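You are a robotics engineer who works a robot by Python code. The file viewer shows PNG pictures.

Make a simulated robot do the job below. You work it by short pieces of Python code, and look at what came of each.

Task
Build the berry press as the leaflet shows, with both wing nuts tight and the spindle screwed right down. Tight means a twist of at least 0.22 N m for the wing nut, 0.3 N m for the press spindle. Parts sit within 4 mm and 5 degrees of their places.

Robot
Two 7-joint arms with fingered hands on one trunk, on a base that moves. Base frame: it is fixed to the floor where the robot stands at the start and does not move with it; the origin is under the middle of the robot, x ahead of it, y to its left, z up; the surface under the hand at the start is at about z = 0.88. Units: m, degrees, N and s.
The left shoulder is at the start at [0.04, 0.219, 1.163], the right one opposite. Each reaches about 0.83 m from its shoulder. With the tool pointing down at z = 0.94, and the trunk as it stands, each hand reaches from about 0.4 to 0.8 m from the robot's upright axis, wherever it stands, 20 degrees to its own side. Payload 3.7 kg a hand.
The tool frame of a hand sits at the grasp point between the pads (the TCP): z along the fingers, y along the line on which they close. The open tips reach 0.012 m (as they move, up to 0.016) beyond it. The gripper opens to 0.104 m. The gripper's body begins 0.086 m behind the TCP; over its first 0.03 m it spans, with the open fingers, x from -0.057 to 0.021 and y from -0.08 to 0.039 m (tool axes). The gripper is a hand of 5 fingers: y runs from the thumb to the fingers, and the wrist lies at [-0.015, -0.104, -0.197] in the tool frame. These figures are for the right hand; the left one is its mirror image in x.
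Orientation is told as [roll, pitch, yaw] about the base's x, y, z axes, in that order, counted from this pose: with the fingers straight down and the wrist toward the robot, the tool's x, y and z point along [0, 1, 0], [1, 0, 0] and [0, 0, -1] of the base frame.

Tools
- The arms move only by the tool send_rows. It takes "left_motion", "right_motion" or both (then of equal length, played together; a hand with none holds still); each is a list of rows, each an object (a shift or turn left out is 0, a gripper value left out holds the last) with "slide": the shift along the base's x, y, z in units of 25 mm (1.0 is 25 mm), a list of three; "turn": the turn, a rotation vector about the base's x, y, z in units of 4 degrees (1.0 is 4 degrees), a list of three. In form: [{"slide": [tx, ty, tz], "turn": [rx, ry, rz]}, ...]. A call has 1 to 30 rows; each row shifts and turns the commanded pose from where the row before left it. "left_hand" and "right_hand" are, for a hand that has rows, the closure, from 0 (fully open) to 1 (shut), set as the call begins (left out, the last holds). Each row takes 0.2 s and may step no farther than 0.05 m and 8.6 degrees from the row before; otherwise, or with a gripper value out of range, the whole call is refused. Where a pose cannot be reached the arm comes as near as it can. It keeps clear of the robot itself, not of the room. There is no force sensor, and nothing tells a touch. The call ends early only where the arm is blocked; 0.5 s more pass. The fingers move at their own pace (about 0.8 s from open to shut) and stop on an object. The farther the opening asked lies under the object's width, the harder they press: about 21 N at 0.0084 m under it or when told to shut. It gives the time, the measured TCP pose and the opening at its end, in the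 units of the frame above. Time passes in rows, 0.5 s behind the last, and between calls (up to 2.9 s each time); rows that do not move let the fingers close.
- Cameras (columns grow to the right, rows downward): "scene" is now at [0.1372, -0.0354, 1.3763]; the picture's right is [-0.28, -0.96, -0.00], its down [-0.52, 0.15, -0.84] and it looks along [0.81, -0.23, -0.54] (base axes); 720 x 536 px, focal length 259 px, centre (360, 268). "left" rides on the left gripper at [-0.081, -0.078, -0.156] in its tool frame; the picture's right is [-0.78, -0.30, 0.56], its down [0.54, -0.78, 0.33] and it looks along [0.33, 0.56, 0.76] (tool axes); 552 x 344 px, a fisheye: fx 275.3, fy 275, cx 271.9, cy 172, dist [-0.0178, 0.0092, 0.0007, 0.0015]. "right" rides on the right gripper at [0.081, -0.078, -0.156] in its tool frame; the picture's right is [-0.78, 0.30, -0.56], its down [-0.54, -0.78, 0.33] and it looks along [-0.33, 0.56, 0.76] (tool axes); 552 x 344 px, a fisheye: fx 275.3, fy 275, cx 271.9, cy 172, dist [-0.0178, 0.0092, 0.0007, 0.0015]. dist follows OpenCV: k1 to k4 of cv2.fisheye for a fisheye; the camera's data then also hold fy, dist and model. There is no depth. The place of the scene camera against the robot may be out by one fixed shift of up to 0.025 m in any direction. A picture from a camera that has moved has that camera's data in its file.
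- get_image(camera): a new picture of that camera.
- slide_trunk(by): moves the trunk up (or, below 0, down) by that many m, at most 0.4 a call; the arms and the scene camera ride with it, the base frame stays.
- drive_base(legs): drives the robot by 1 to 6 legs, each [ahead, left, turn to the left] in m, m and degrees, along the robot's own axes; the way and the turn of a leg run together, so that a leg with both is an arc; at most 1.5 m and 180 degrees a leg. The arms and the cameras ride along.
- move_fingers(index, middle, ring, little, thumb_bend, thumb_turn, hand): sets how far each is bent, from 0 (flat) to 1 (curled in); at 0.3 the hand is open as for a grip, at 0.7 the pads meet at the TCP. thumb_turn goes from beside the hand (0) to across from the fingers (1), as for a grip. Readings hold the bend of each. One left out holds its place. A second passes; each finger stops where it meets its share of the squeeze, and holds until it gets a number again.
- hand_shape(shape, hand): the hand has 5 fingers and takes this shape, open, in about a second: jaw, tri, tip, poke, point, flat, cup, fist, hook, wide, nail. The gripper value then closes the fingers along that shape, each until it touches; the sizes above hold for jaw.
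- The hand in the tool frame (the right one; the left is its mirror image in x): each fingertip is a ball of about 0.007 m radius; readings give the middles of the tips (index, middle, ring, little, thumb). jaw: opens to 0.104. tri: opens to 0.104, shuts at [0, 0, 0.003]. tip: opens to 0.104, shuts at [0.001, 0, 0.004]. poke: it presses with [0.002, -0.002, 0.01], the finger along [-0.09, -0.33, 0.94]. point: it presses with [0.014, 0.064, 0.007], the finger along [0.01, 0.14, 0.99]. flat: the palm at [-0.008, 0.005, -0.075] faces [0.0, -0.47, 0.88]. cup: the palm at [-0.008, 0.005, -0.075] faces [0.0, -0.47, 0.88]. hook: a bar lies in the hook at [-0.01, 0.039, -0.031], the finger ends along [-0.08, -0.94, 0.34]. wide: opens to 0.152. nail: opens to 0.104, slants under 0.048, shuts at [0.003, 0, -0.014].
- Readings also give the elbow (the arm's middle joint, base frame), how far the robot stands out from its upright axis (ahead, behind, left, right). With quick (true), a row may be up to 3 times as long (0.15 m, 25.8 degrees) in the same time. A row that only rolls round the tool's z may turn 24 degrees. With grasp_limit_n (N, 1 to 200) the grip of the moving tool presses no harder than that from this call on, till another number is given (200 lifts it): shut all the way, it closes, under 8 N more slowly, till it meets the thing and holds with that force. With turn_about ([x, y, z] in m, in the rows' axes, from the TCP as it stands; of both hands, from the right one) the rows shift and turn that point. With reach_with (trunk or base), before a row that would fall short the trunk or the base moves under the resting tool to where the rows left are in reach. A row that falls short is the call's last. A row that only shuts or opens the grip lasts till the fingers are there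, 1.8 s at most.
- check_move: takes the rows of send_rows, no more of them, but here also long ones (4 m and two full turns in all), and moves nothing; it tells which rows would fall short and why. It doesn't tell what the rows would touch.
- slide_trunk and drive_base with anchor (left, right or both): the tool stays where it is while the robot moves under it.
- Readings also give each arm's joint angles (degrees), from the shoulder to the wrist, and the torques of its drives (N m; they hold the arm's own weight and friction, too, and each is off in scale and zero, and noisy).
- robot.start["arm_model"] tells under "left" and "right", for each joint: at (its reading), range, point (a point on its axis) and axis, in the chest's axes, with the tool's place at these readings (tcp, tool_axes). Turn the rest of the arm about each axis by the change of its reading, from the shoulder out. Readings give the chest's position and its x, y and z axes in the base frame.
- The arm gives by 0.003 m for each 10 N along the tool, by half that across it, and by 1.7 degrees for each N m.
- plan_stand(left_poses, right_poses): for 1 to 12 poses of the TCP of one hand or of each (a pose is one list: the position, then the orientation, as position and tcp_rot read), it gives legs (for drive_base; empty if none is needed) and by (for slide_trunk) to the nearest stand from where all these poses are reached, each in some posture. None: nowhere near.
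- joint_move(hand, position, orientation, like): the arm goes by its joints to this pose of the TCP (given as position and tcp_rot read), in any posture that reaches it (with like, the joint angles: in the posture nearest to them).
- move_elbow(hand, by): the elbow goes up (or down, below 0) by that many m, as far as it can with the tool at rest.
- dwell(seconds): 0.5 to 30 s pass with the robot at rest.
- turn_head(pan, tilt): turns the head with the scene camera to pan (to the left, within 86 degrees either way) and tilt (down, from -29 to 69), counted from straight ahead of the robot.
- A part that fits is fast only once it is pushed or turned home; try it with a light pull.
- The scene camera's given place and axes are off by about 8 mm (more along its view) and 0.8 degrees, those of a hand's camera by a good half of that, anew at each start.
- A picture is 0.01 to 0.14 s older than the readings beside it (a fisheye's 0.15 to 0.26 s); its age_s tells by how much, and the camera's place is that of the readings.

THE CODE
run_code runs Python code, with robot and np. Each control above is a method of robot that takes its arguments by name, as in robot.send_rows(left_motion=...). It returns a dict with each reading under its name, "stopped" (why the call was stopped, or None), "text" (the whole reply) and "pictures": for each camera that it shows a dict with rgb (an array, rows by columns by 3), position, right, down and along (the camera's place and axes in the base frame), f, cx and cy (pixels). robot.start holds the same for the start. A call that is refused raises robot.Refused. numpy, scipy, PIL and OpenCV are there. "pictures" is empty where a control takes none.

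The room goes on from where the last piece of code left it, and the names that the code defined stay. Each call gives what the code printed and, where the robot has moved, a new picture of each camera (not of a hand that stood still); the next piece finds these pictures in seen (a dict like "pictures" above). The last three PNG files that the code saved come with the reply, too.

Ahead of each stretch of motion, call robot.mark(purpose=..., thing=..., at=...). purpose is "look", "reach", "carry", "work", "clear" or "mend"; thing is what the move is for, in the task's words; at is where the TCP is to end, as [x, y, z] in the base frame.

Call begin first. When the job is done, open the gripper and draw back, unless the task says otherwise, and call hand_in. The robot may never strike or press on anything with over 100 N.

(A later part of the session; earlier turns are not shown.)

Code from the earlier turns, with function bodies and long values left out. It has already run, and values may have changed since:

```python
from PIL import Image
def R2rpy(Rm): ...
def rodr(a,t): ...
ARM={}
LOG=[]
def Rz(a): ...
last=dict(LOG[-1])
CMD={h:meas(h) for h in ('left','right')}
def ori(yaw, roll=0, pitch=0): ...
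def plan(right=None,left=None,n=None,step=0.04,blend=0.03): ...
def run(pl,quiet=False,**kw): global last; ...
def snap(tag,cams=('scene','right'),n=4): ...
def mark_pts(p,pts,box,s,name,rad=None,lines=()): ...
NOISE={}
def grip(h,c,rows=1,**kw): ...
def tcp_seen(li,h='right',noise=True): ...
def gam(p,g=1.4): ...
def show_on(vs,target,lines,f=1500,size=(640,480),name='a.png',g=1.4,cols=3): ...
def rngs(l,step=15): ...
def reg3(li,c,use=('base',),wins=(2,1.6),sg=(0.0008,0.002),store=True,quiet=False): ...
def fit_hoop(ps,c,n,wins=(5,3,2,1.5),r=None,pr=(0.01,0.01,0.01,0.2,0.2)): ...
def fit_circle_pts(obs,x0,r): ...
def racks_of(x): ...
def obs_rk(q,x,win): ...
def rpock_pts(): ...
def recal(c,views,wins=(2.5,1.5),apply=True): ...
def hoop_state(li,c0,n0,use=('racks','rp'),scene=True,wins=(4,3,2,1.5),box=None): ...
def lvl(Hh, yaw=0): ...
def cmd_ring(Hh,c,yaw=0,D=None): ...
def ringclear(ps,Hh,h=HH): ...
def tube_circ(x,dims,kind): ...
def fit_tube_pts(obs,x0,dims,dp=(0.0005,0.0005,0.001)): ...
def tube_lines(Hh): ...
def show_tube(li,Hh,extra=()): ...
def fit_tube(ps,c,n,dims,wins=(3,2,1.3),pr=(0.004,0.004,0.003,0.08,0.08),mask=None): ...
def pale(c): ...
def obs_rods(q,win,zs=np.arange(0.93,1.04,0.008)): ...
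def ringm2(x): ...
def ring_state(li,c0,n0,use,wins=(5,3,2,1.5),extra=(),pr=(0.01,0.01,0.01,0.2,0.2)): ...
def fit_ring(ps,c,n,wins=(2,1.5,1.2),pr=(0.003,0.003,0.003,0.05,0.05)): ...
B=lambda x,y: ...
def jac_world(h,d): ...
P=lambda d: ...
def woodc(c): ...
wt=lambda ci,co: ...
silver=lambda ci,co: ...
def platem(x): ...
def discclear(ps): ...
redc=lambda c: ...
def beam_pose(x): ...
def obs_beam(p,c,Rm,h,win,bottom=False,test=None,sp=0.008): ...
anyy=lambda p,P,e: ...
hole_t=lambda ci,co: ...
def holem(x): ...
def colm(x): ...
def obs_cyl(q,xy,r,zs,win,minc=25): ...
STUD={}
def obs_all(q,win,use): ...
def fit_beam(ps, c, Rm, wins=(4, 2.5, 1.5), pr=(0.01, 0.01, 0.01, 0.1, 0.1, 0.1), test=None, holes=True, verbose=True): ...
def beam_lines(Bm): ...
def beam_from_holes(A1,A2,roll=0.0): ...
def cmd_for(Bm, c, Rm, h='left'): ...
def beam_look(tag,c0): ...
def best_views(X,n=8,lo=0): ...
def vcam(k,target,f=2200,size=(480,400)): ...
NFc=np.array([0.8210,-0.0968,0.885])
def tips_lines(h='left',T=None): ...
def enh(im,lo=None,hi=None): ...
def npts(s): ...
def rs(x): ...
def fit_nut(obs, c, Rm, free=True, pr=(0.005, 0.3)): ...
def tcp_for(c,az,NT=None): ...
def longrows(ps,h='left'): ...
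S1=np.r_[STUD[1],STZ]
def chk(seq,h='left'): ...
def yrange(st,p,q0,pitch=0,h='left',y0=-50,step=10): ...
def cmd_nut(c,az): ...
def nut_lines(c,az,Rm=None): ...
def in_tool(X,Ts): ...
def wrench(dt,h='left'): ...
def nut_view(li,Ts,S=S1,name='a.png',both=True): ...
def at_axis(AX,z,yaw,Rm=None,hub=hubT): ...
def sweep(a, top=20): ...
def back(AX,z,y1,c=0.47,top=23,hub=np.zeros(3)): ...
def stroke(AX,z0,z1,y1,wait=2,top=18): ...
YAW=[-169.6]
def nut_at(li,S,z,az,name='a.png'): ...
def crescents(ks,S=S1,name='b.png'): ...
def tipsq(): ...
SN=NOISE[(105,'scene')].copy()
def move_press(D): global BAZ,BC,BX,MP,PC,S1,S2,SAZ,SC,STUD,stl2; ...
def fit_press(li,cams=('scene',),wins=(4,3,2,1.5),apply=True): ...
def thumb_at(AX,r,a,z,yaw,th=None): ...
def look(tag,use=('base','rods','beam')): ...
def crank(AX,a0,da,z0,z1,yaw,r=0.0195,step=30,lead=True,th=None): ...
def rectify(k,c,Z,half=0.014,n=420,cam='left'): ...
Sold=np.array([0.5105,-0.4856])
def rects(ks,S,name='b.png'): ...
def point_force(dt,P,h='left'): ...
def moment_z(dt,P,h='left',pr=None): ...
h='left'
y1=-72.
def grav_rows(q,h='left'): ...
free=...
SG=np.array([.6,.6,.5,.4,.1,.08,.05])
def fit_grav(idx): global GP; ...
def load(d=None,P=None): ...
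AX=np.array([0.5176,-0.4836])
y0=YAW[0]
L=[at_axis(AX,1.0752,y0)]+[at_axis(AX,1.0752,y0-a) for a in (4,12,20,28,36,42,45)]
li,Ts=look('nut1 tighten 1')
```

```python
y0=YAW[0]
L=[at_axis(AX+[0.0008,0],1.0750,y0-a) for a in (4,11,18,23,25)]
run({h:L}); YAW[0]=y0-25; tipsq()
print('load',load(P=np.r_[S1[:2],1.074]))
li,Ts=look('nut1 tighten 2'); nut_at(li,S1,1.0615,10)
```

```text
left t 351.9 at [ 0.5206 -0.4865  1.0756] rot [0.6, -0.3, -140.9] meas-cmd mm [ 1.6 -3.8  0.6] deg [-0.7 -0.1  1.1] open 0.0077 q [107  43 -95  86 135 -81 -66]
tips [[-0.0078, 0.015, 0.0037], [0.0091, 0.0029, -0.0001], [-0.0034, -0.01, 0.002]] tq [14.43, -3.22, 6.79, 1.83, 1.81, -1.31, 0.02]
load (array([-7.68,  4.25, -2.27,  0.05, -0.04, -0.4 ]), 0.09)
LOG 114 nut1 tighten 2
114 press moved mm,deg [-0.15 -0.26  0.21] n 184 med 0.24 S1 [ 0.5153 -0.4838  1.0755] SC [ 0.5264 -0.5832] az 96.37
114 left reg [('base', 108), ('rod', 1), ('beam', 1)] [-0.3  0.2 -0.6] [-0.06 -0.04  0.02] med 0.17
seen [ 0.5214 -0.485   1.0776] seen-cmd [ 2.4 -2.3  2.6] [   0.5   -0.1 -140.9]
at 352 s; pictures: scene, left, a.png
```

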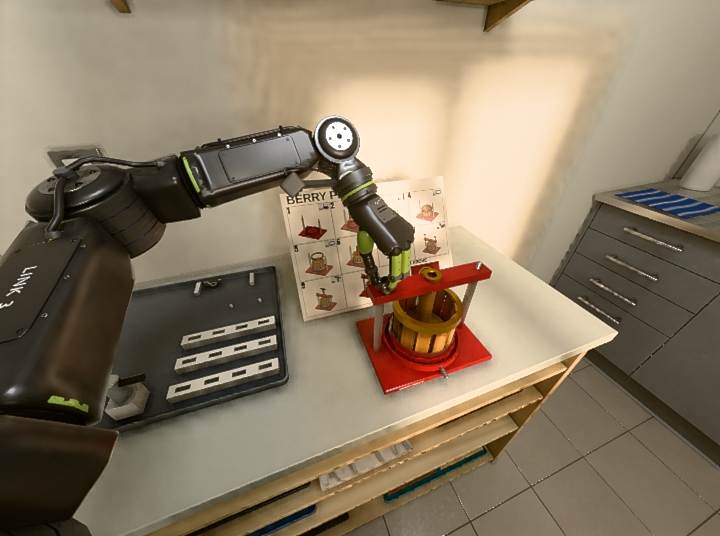

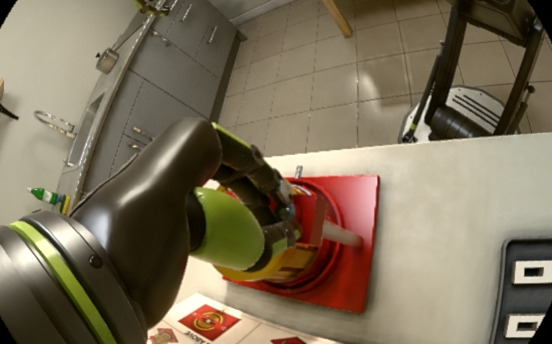

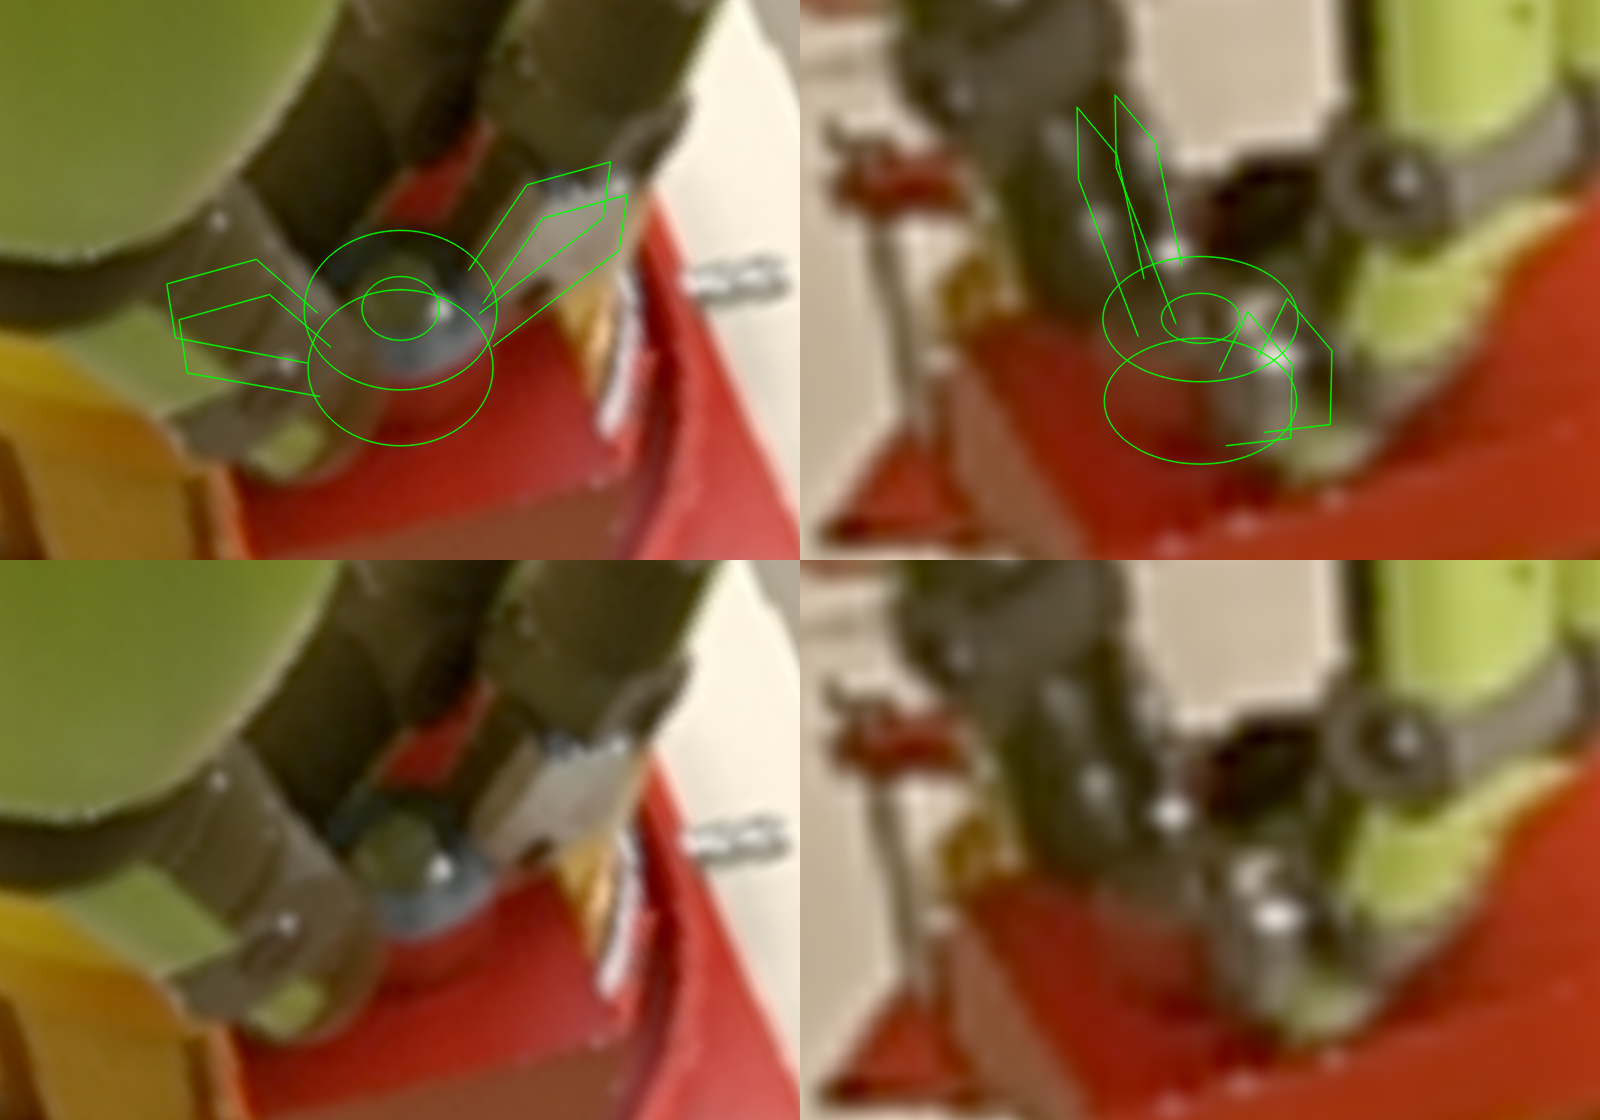

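```python
T3=tcp_seen(113,'left')
grid=[T3[0]+np.array([[0,y,z] for z in np.linspace(0.015,-0.14,8)])@T3[1].T for y in (0,0.03,0.04,0.05)]+[T3[0]+np.array([[0,y,z] for y in (-0.05,0.05)])@T3[1].T for z in (0,-0.04,-0.08,-0.12)]
show_on([(113,'scene')],T3[0]+[0,0,0.05],grid,f=1400,size=(800,800),name='a.png',cols=1)
ln=[NFc+np.array([[d,-0.15,z],[d,0.15,z]])@Rz(4.5).T for d,z in ((0.05,0.015),(0.05,-0.003),(0.07,0.015),(0.07,0.05))]
show_on([(11,'right'),(81,'left'),(93,'scene'),(69,'left')],NFc+[0.04,0,0.02],ln,f=1000,size=(640,480),name='b.png',cols=2)
```

```text
at 352 s; pictures: a.png, b.png
```

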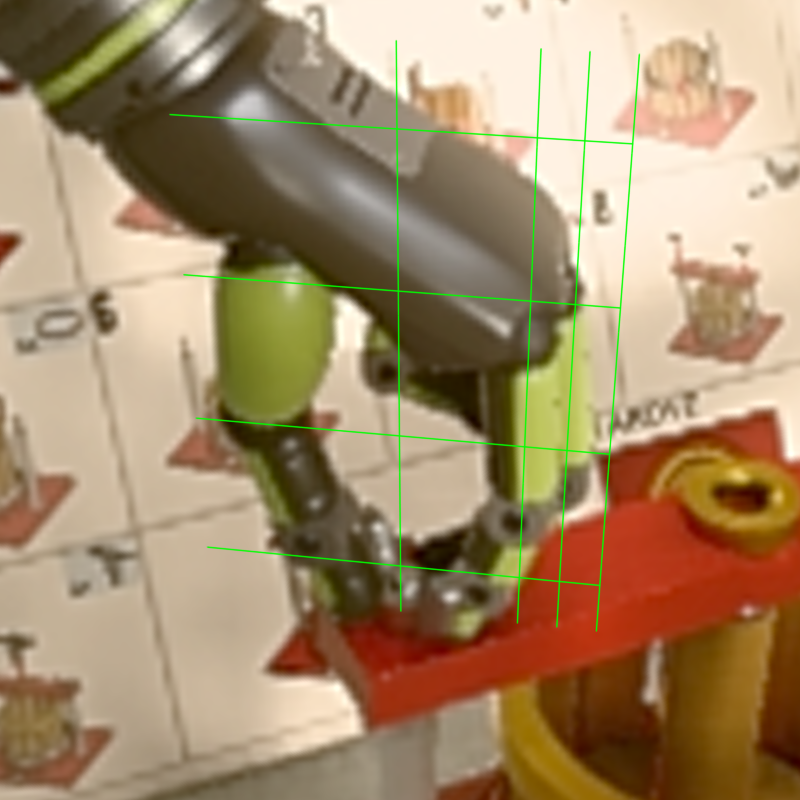

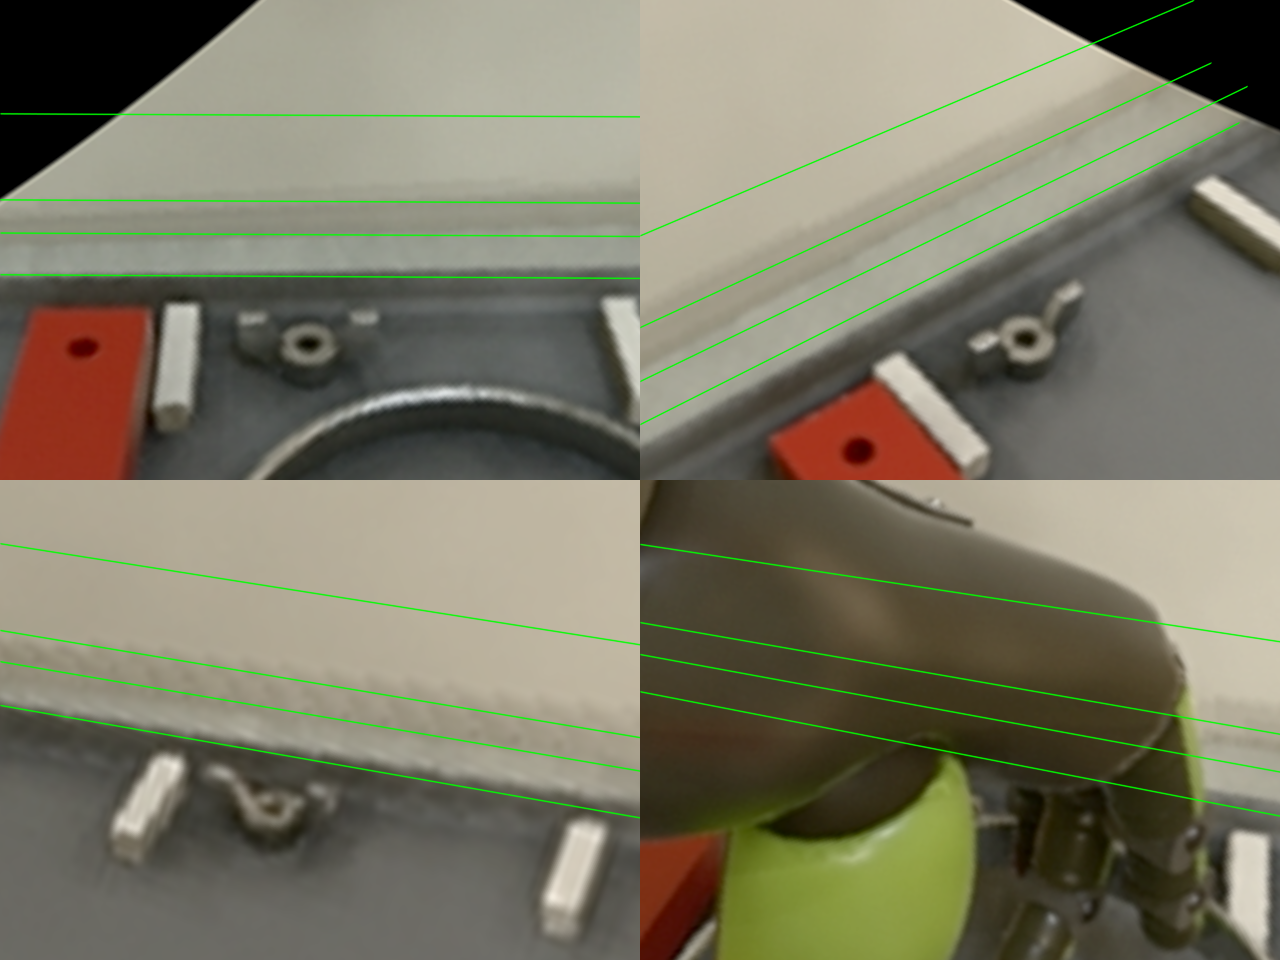

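```python
h='left'
y0=YAW[0]; Z3=np.zeros(3)
L=[at_axis(AX+[0.001,0],1.0755,y0+6),at_axis(AX+[0.0005,0],1.0775,y0+14),at_axis(AX,1.087,y0+22,hub=Z3),at_axis(AX,1.103,y0+30,hub=Z3),at_axis(AX+[0.001,0.004],1.118,y0+38,hub=Z3)]
robot.mark(purpose='clear',thing='wing nut',at=L[-1][0].tolist())
run({h:L},left_hand=0.45); tipsq()
li,Ts=look('nut1 released'); nut_at(li,S1,1.0615,5,'c.png')
Rn=ori(4.5)
pn=np.array([NFc[0],NFc[1],0])-Rn@np.array([-0.0003,0.0012,0])+np.array([0.0008,-0.0003,0])
wps=[(np.array([0.56,-0.33,1.12]),ori(-55)),(np.array([0.74,-0.13,1.03]),ori(0)),(pn+[-0.004,0,0.965],Rn),(pn+[0,0,0.94],Rn)]
pl=plan(left=wps,step=0.04,blend=0.03)
for p_,R_ in pl[h]: print(np.round(p_,4),np.round(R2rpy(R_),1))
print(chk(pl[h]))
```

```text
left t 353.5 at [ 0.5175 -0.4797  1.1184] rot [-0.1, -0.1, -103.9] meas-cmd mm [-1.1 -0.1  0.4] deg [-0.1  0.1  0.1] open 0.0583 q [ 120   51 -101  100  124  -64  -24]
tips [[-0.0078, 0.0357, 0.0044], [0.0084, 0.0357, 0.0044], [-0.0003, -0.0374, 0.0033]] tq [12.82, -4.23, 7.54, -2.17, 0.32, 0.65, 0.0]
LOG 115 nut1 released
115 press moved mm,deg [-0.01 -0.33  0.13] n 189 med 0.27 S1 [ 0.5156 -0.4838  1.0755] SC [ 0.5265 -0.5832] az 96.29
115 left reg [('base', 107), ('rod', 5), ('beam', 4)] [-0.1  0.1 -1.1] [0.   0.04 0.1 ] med 0.33
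seen [ 0.5175 -0.4787  1.1201] seen-cmd [-1.1  0.9  2.1] [  -0.2    0.  -104. ]
[ 0.5204 -0.473   1.1181] [   0.     0.  -101.9]
[ 0.5245 -0.4583  1.1183] [  0.   0. -97.]
[ 0.5302 -0.4378  1.1186] [  0.    0.  -90.3]
[ 0.5358 -0.4173  1.1188] [  0.    0.  -83.6]
[ 0.5415 -0.3968  1.1191] [  0.    0.  -76.9]
[ 0.5472 -0.3764  1.1194] [  0.    0.  -70.2]
[ 0.5528 -0.3559  1.1197] [  0.    0.  -63.5]
[ 0.5599 -0.3351  1.119 ] [  0.    0.  -56.8]
[ 0.5762 -0.312   1.1119] [  0.    0.  -50.1]
[ 0.5981 -0.2876  1.1009] [  0.    0.  -43.3]
[ 0.6201 -0.2632  1.09  ] [  0.    0.  -36.6]
[ 0.642  -0.2388  1.079 ] [  0.    0.  -29.9]
[ 0.664  -0.2144  1.068 ] [  0.    0.  -23.2]
[ 0.686 -0.19   1.057] [  0.    0.  -16.5]
[ 0.7079 -0.1656  1.046 ] [ 0.   0.  -9.8]
[ 0.7301 -0.1416  1.0346] [ 0.   0.  -3.3]
[ 0.7553 -0.1236  1.0168] [0.  0.  0.8]
[ 0.7835 -0.1112  0.9931] [0.  0.  2.6]
[ 0.8084 -0.1007  0.9685] [0. 0. 4.]
[ 0.818  -0.0975  0.949 ] [0.  0.  4.4]
[ 0.8206 -0.0969  0.94  ] [0.  0.  4.5]
['every row is in reach']
at 353 s; pictures: scene, left, c.png
```

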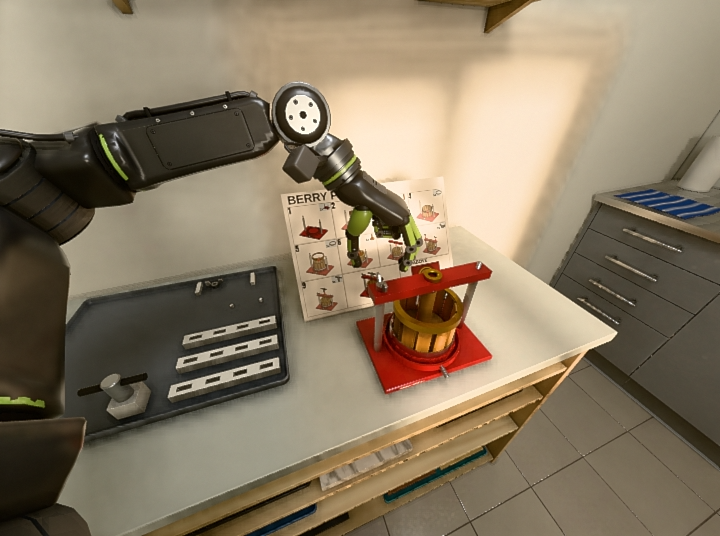

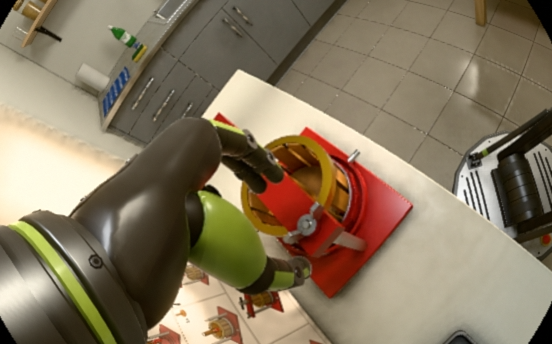

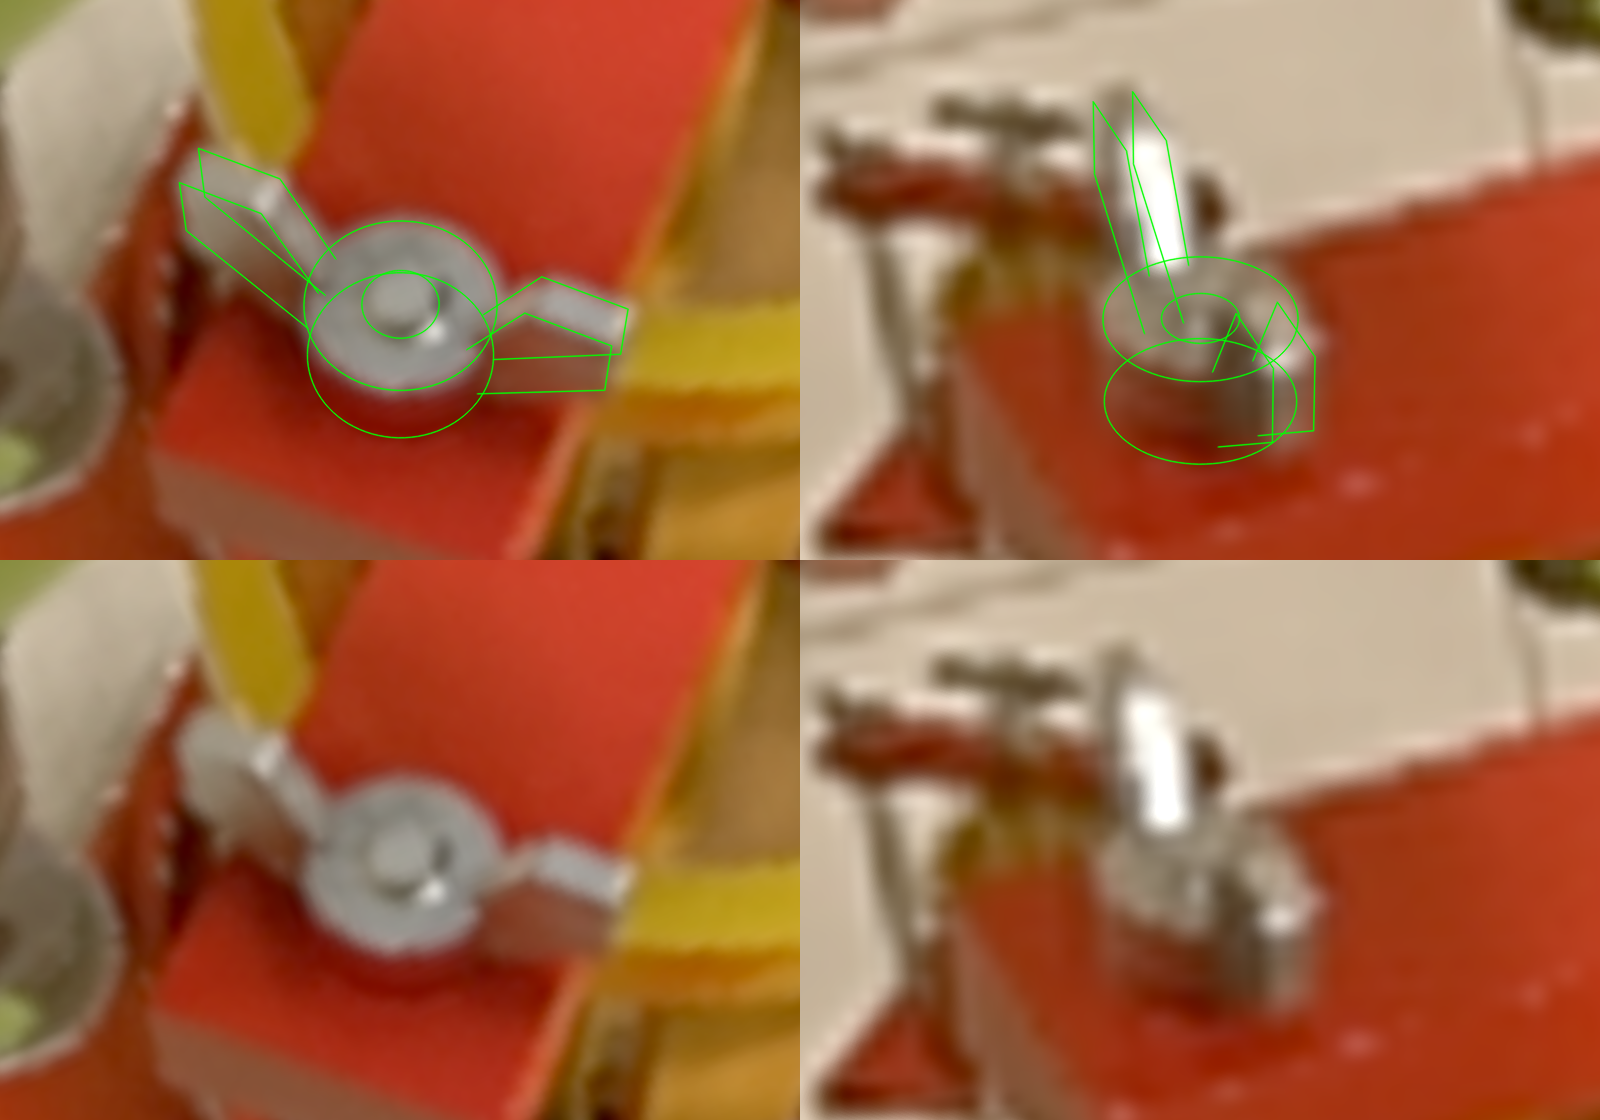

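```python
robot.mark(purpose='reach',thing='wing nut',at=(pn+[0,0,0.8955]).tolist())
run(pl,left_hand=0.745,grasp_limit_n=8); tipsq()
d=snap('over far nut',('scene','left')); li=len(LOG)-1; NOISE[(li,'scene')]=SN
reg3(li,'left',('racks','rp'),wins=(4,3,2,1.5)); reg3(li,'scene',('racks',),store=False)
Ts=tcp_seen(li,'left'); print('seen',np.round(Ts[0],4),'seen-cmd',np.round((Ts[0]-CMD['left'][0])*1000,1))
show_on([(li,'left'),(li,'scene')],NFc+[0,0,0.03],nut_lines(NFc,94.5)+tips_lines('left',Ts)+ln,f=1500,size=(900,700),name='a.png',cols=2)
```

```text
left t 358.6 at [ 0.8192 -0.0987  0.9401] rot [0.1, -0.1, 4.5] meas-cmd mm [-1.4 -1.8  0.1] deg [ 0.1 -0.1  0. ] open 0.0277 q [ 113   78 -124   74   73  -50   43]
tips [[-0.0094, 0.0195, 0.0034], [0.0091, 0.0198, 0.0039], [0.0002, -0.0209, 0.0028]] tq [9.69, -8.79, 7.41, -0.11, -0.3, 0.45, 0.08]
LOG 116 over far nut
116 left reg [] [0. 0. 0.] [0. 0. 0.] med None
116 scene reg [('racks', 35), ('racks', 35), ('racks', 35)] [-0.  -0.2  0.1] [0.04 0.01 0.03] med 0.06
seen [ 0.8201 -0.0965  0.9405] seen-cmd [-0.5  0.4  0.5]
at 359 s; pictures: scene, left, a.png
```

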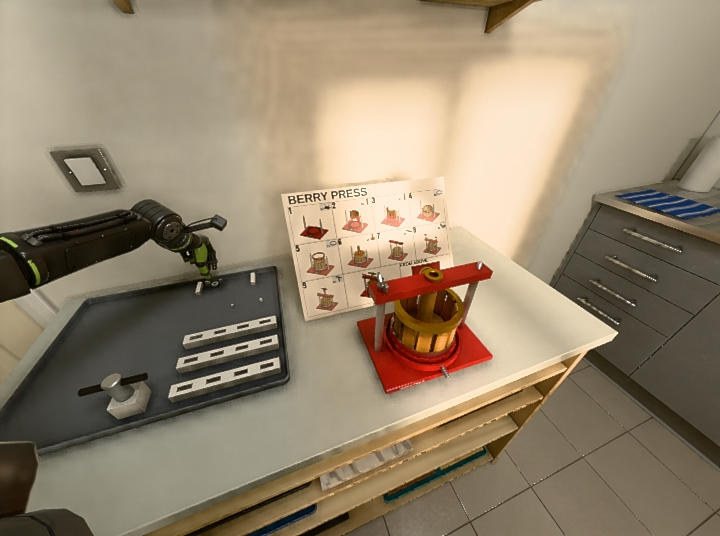

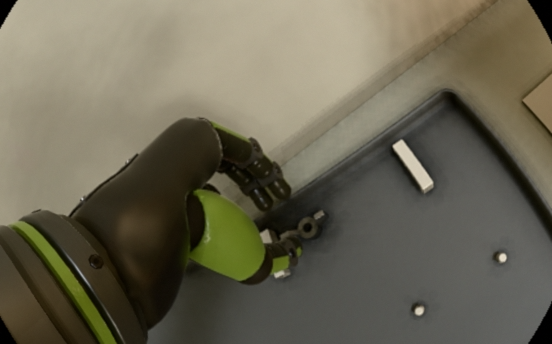

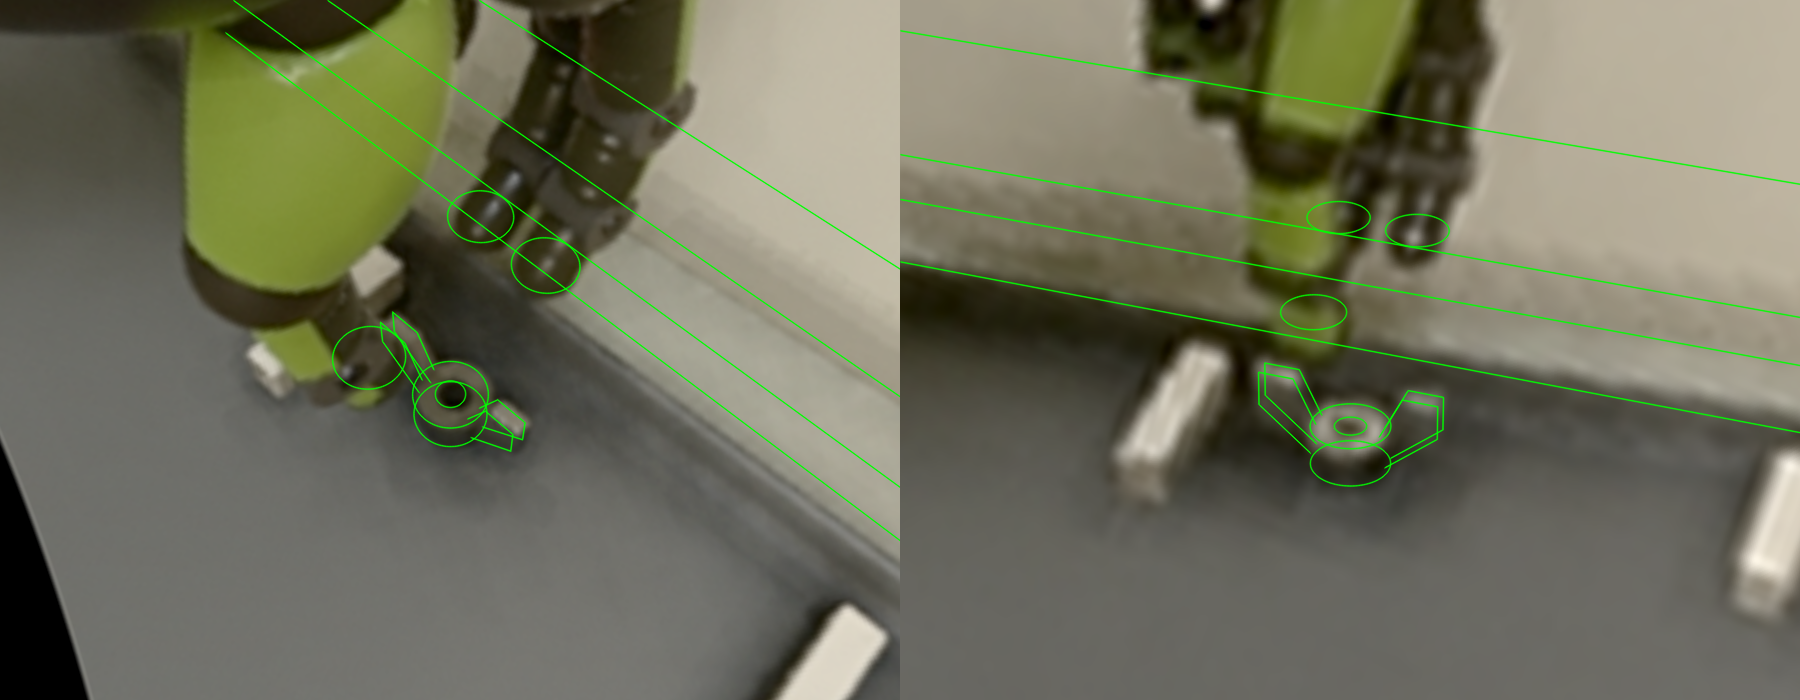

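```python
pg=np.array([0.8212,-0.0972,0.8958])
L=[(np.array([pg[0],pg[1],z]),Rn) for z in (0.934,0.923,0.912,0.904,0.8985,pg[2])]
run({h:L}); tipsq(); print('load',load())
d=snap('around far nut',('scene','left')); li=len(LOG)-1; NOISE[(li,'scene')]=SN
Ts=tcp_seen(li,'left'); print('seen',np.round(Ts[0],4))
show_on([(li,'left'),(li,'scene')],NFc+[0,0,0.015],nut_lines(NFc,94.5)+tips_lines('left',Ts),f=2400,size=(900,700),name='a.png',cols=2)
```

```text
left t 360.3 at [ 0.8194 -0.0972  0.9001] rot [0.1, -0.5, 4.6] meas-cmd mm [-1.8  0.   4.3] deg [ 0.1 -0.5  0.1] open 0.0277 q [ 105   78 -122   73   71  -45   46]
tips [[-0.0094, 0.0195, 0.0034], [0.009, 0.0177, 0.0027], [0.0002, -0.0209, 0.0028]] tq [7.81, -4.65, 5.14, -0.46, -0.04, 0.23, 0.03]
load (array([ 1.99, -0.69, -7.15,  0.06,  0.01,  0.08]), 0.09)
LOG 117 around far nut
seen [ 0.8206 -0.098   0.9004]
at 360 s; pictures: scene, left, a.png
```

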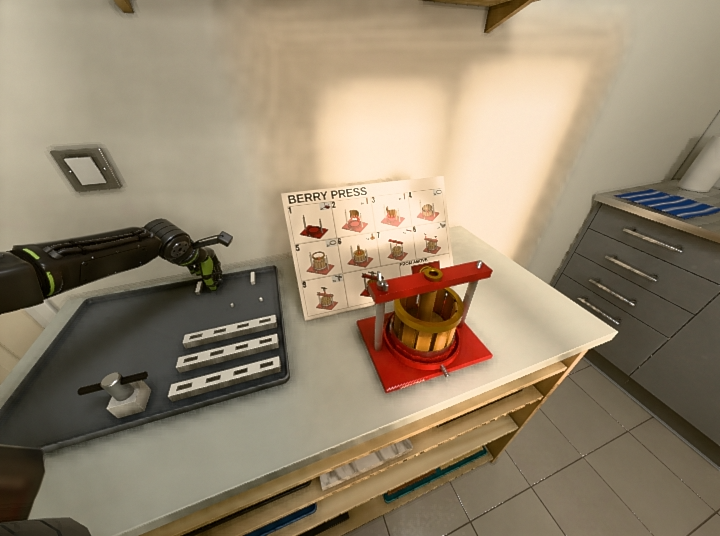

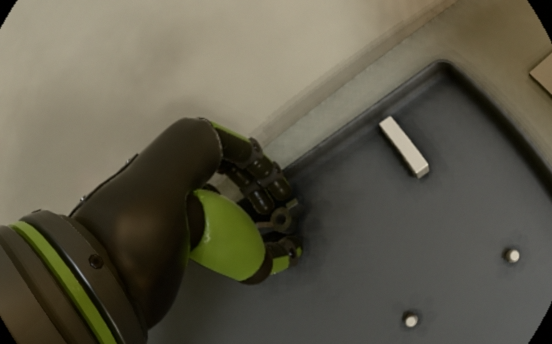

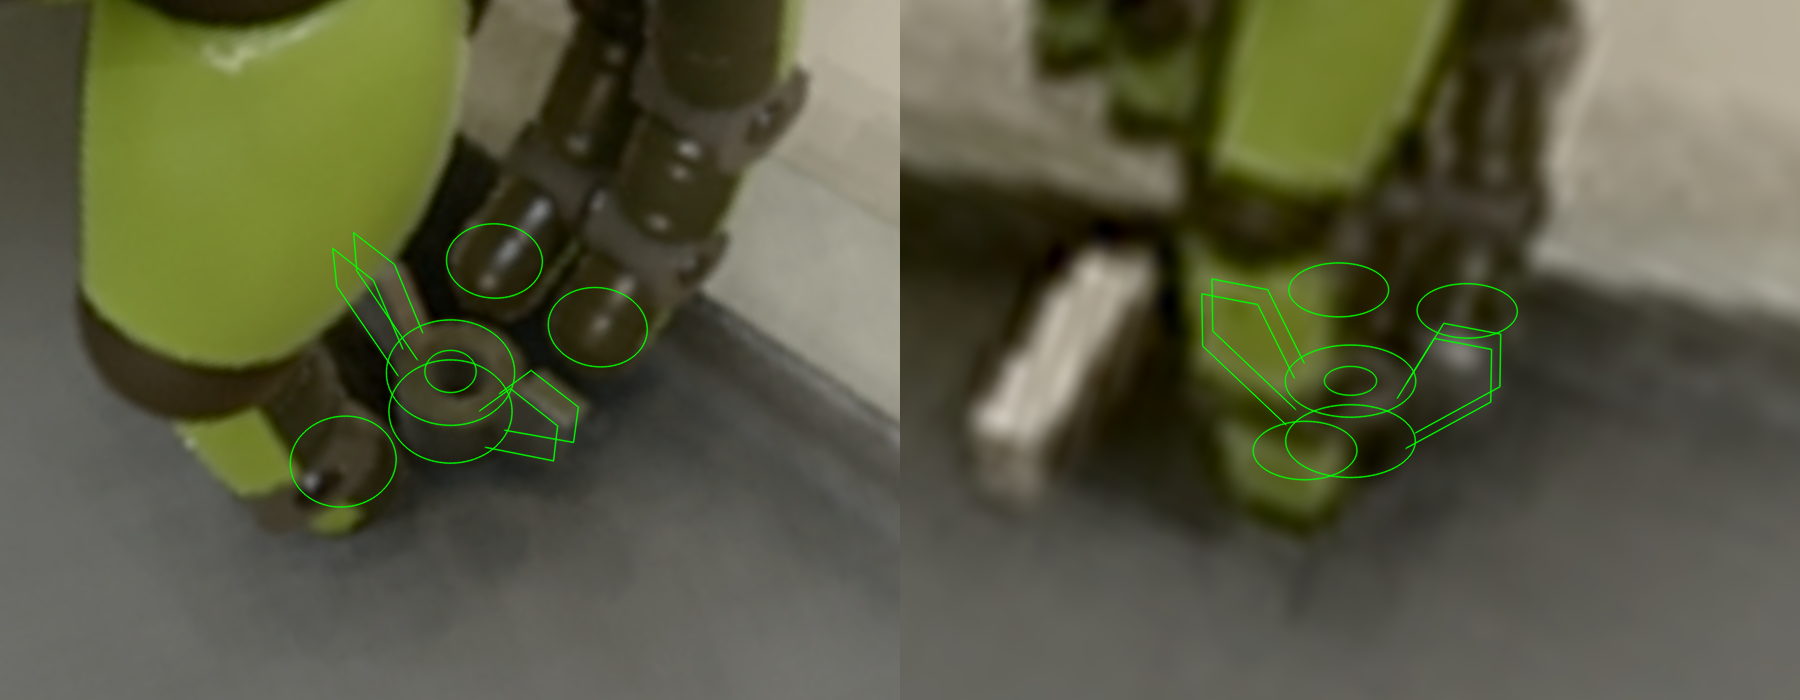

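```python
run({h:[(pg+[-0.0004,0,0.001],Rn)]*1},quiet=True,left_hand=0.83,grasp_limit_n=8); tipsq()
grip(h,1.0,grasp_limit_n=8); print('load',load())
d=snap('far nut gripped',('scene','left')); li=len(LOG)-1; NOISE[(li,'scene')]=SN
Ts=tcp_seen(li,'left'); print('seen',np.round(Ts[0],4))
def hubcrops(ks,name='b.png'): Image.fromarray(np.hstack([enh(mark_pts(LOG[k]['pics']['left'],[],(255,190,315,250),8,None),10,150) for k in ks])).save(name)
hubcrops((94,95,117,li))
```

```text
tips [[-0.0073, 0.0149, 0.0037], [0.0088, 0.0149, 0.0031], [0.0001, -0.0136, 0.0019]] tq [8.24, -4.49, 6.2, -0.92, 0.01, 0.34, 0.02]
left t 361.7 at [ 0.8216 -0.0978  0.8999] rot [0.0, -0.3, 4.5] meas-cmd mm [ 0.8 -0.6  3.1] deg [ 0.  -0.3  0. ] open 0.0172 q [ 105   78 -122   73   71  -45   46]
tips [[-0.0081, 0.0129, 0.0025], [0.0101, 0.0125, 0.0032], [-0.0009, -0.012, 0.0025]] bend [0.66, 0.66, 1.0, 1.0, 0.64, 1.0]
load (array([-0.32, -0.81, -3.69,  0.06,  0.03, -0.02]), 0.09)
LOG 118 far nut gripped
seen [ 0.8194 -0.0978  0.8992]
at 362 s; pictures: scene, left, b.png
```

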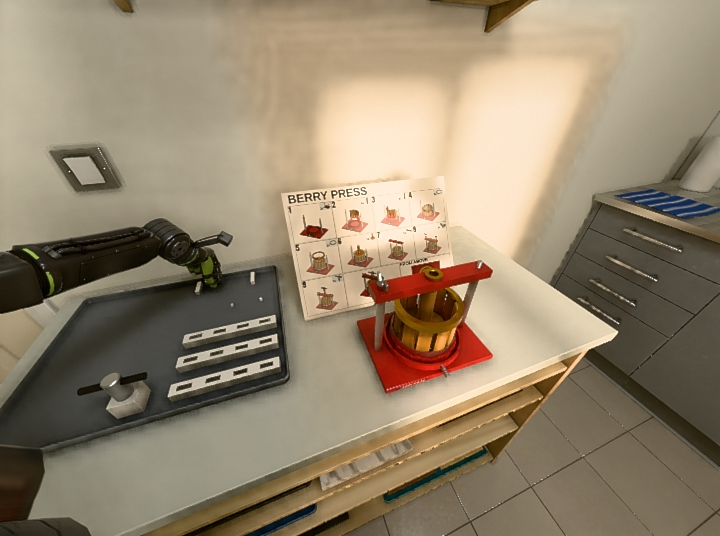

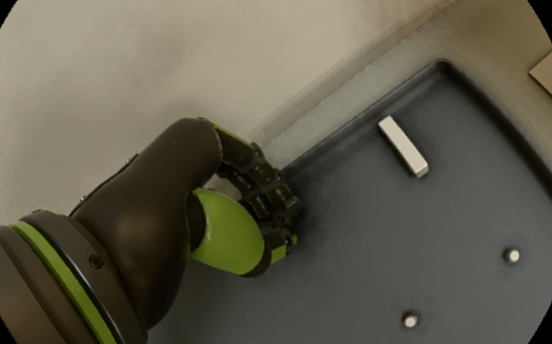

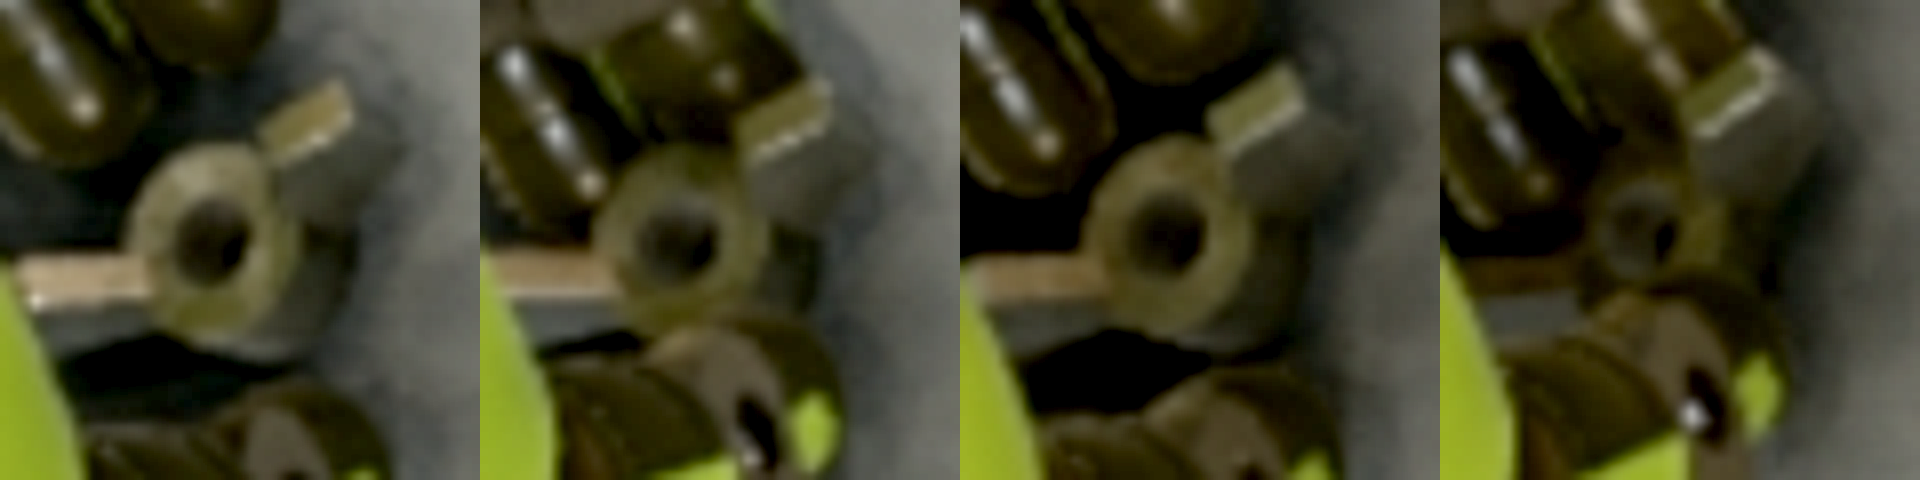

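```python
robot.mark(purpose='carry',thing='wing nut',at=[STUD[-1][0],STUD[-1][1],1.081])
p,Rc=CMD[h]
run({h:[(p+[-dx,0,z],Rc) for z,dx in ((0.006,0),(0.015,0),(0.028,0.001),(0.042,0.004))]}); tipsq()
d=snap('far nut lifted',('scene','left')); li=len(LOG)-1; NOISE[(li,'scene')]=SN
Ts=tcp_seen(li,'left'); print('seen',np.round(Ts[0],4))
hubcrops((96,97,118,li))
cN=Ts[0]+Ts[1]@np.array([0.0003,0.001,0.0135]); Tn=cN+[0,0,0.012]
qa=vcam((li,'left'),Tn,5000,(950,800)); qb=vcam((li,'scene'),Tn,5000,(950,800))
Image.fromarray(np.hstack([enh(qa['rgb'],10,130),enh(qb['rgb'],10,150)])).save('a.png')
```

```text
left t 363.0 at [ 0.8154 -0.0981  0.9397] rot [0.0, -0.2, 4.5] meas-cmd mm [-1.4 -0.9  0.9] deg [ 0.  -0.2  0. ] open 0.0003 q [ 110   80 -119   76   71  -52   43]
tips [[-0.0087, 0.0093, 0.004], [0.0091, 0.0056, 0.0044], [0.0002, -0.0079, 0.0032]] tq [9.31, -7.02, 7.5, -1.15, -0.11, 0.59, 0.01]
LOG 119 far nut lifted
seen [ 0.8145 -0.0978  0.9399]
at 363 s; pictures: scene, left, b.png, a.png
```

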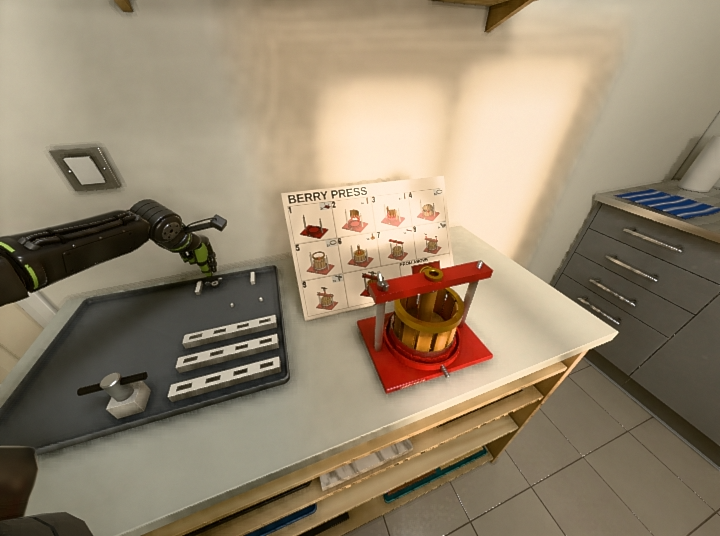

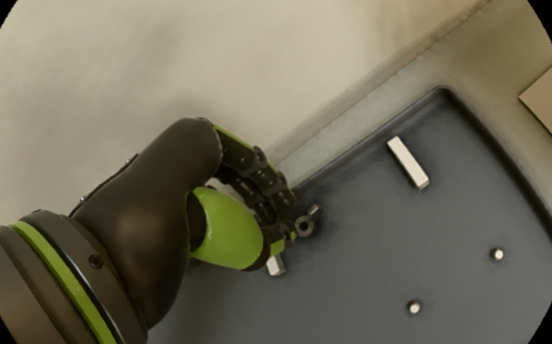

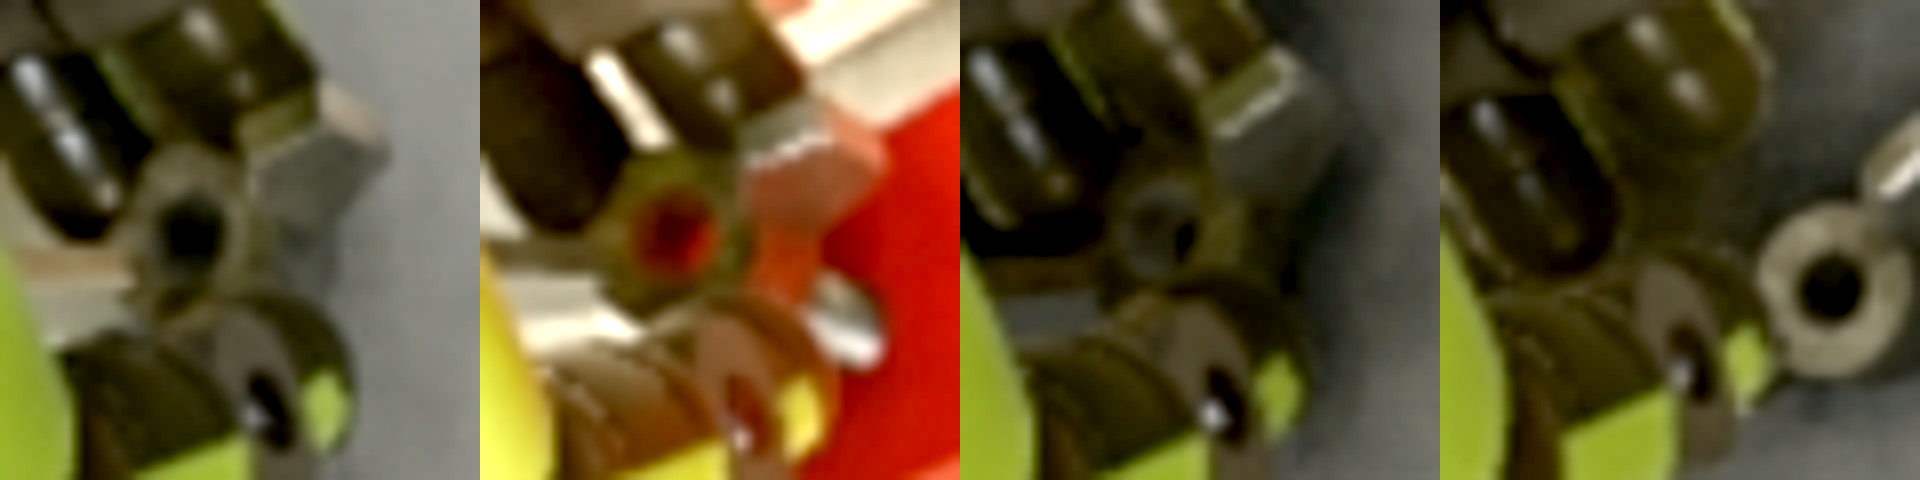

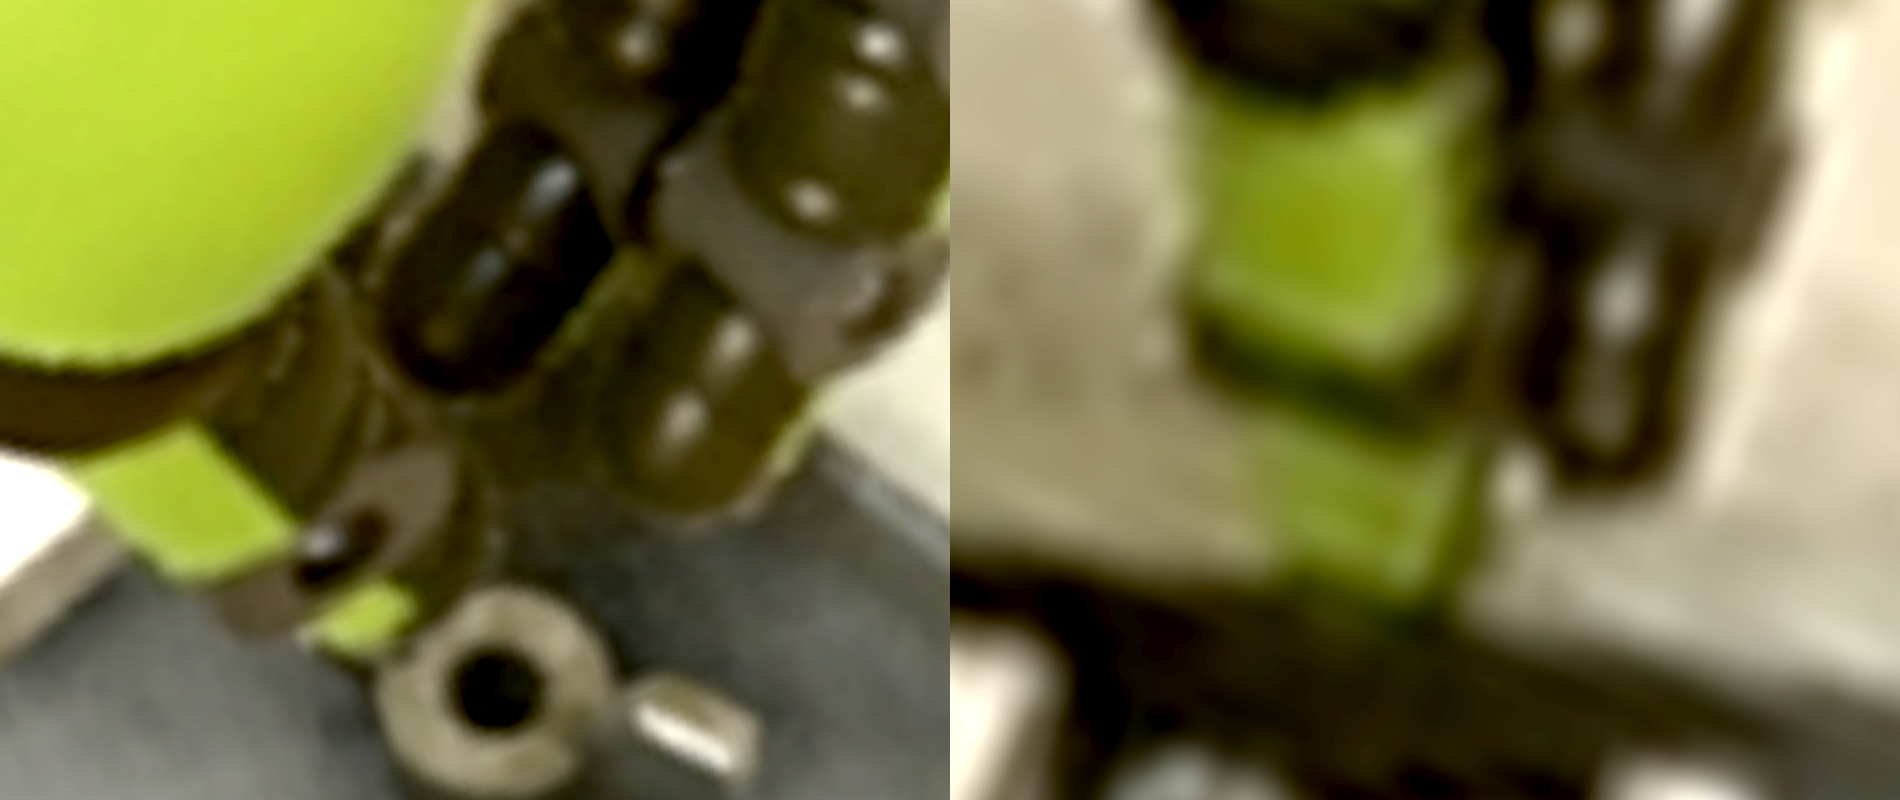

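```python
T0=NFc+[0,0,0.01]
# tie the three hand views together on the white block and pegs, using the scene camera as reference
ims=[]
for k,c in ((116,'left'),(119,'left'),(117,'left'),(119,'scene')):
    q=vcam((k,c),T0+[0.008,0,0],3000,(940,620)); ims.append(mark_pts(gam(q,1.8),[],(0,0,940,620),1,None,lines=nut_lines(NFc,94.5)+[NFc+np.array([[d,-0.06,z],[d,0.06,z]])@Rz(4.5).T for d,z in ((0.027,0),(0.037,0.009))]))
Image.fromarray(np.vstack([np.hstack(ims[:2]),np.hstack(ims[2:])])).save('a.png')
```

```text
at 363 s; pictures: a.png
```

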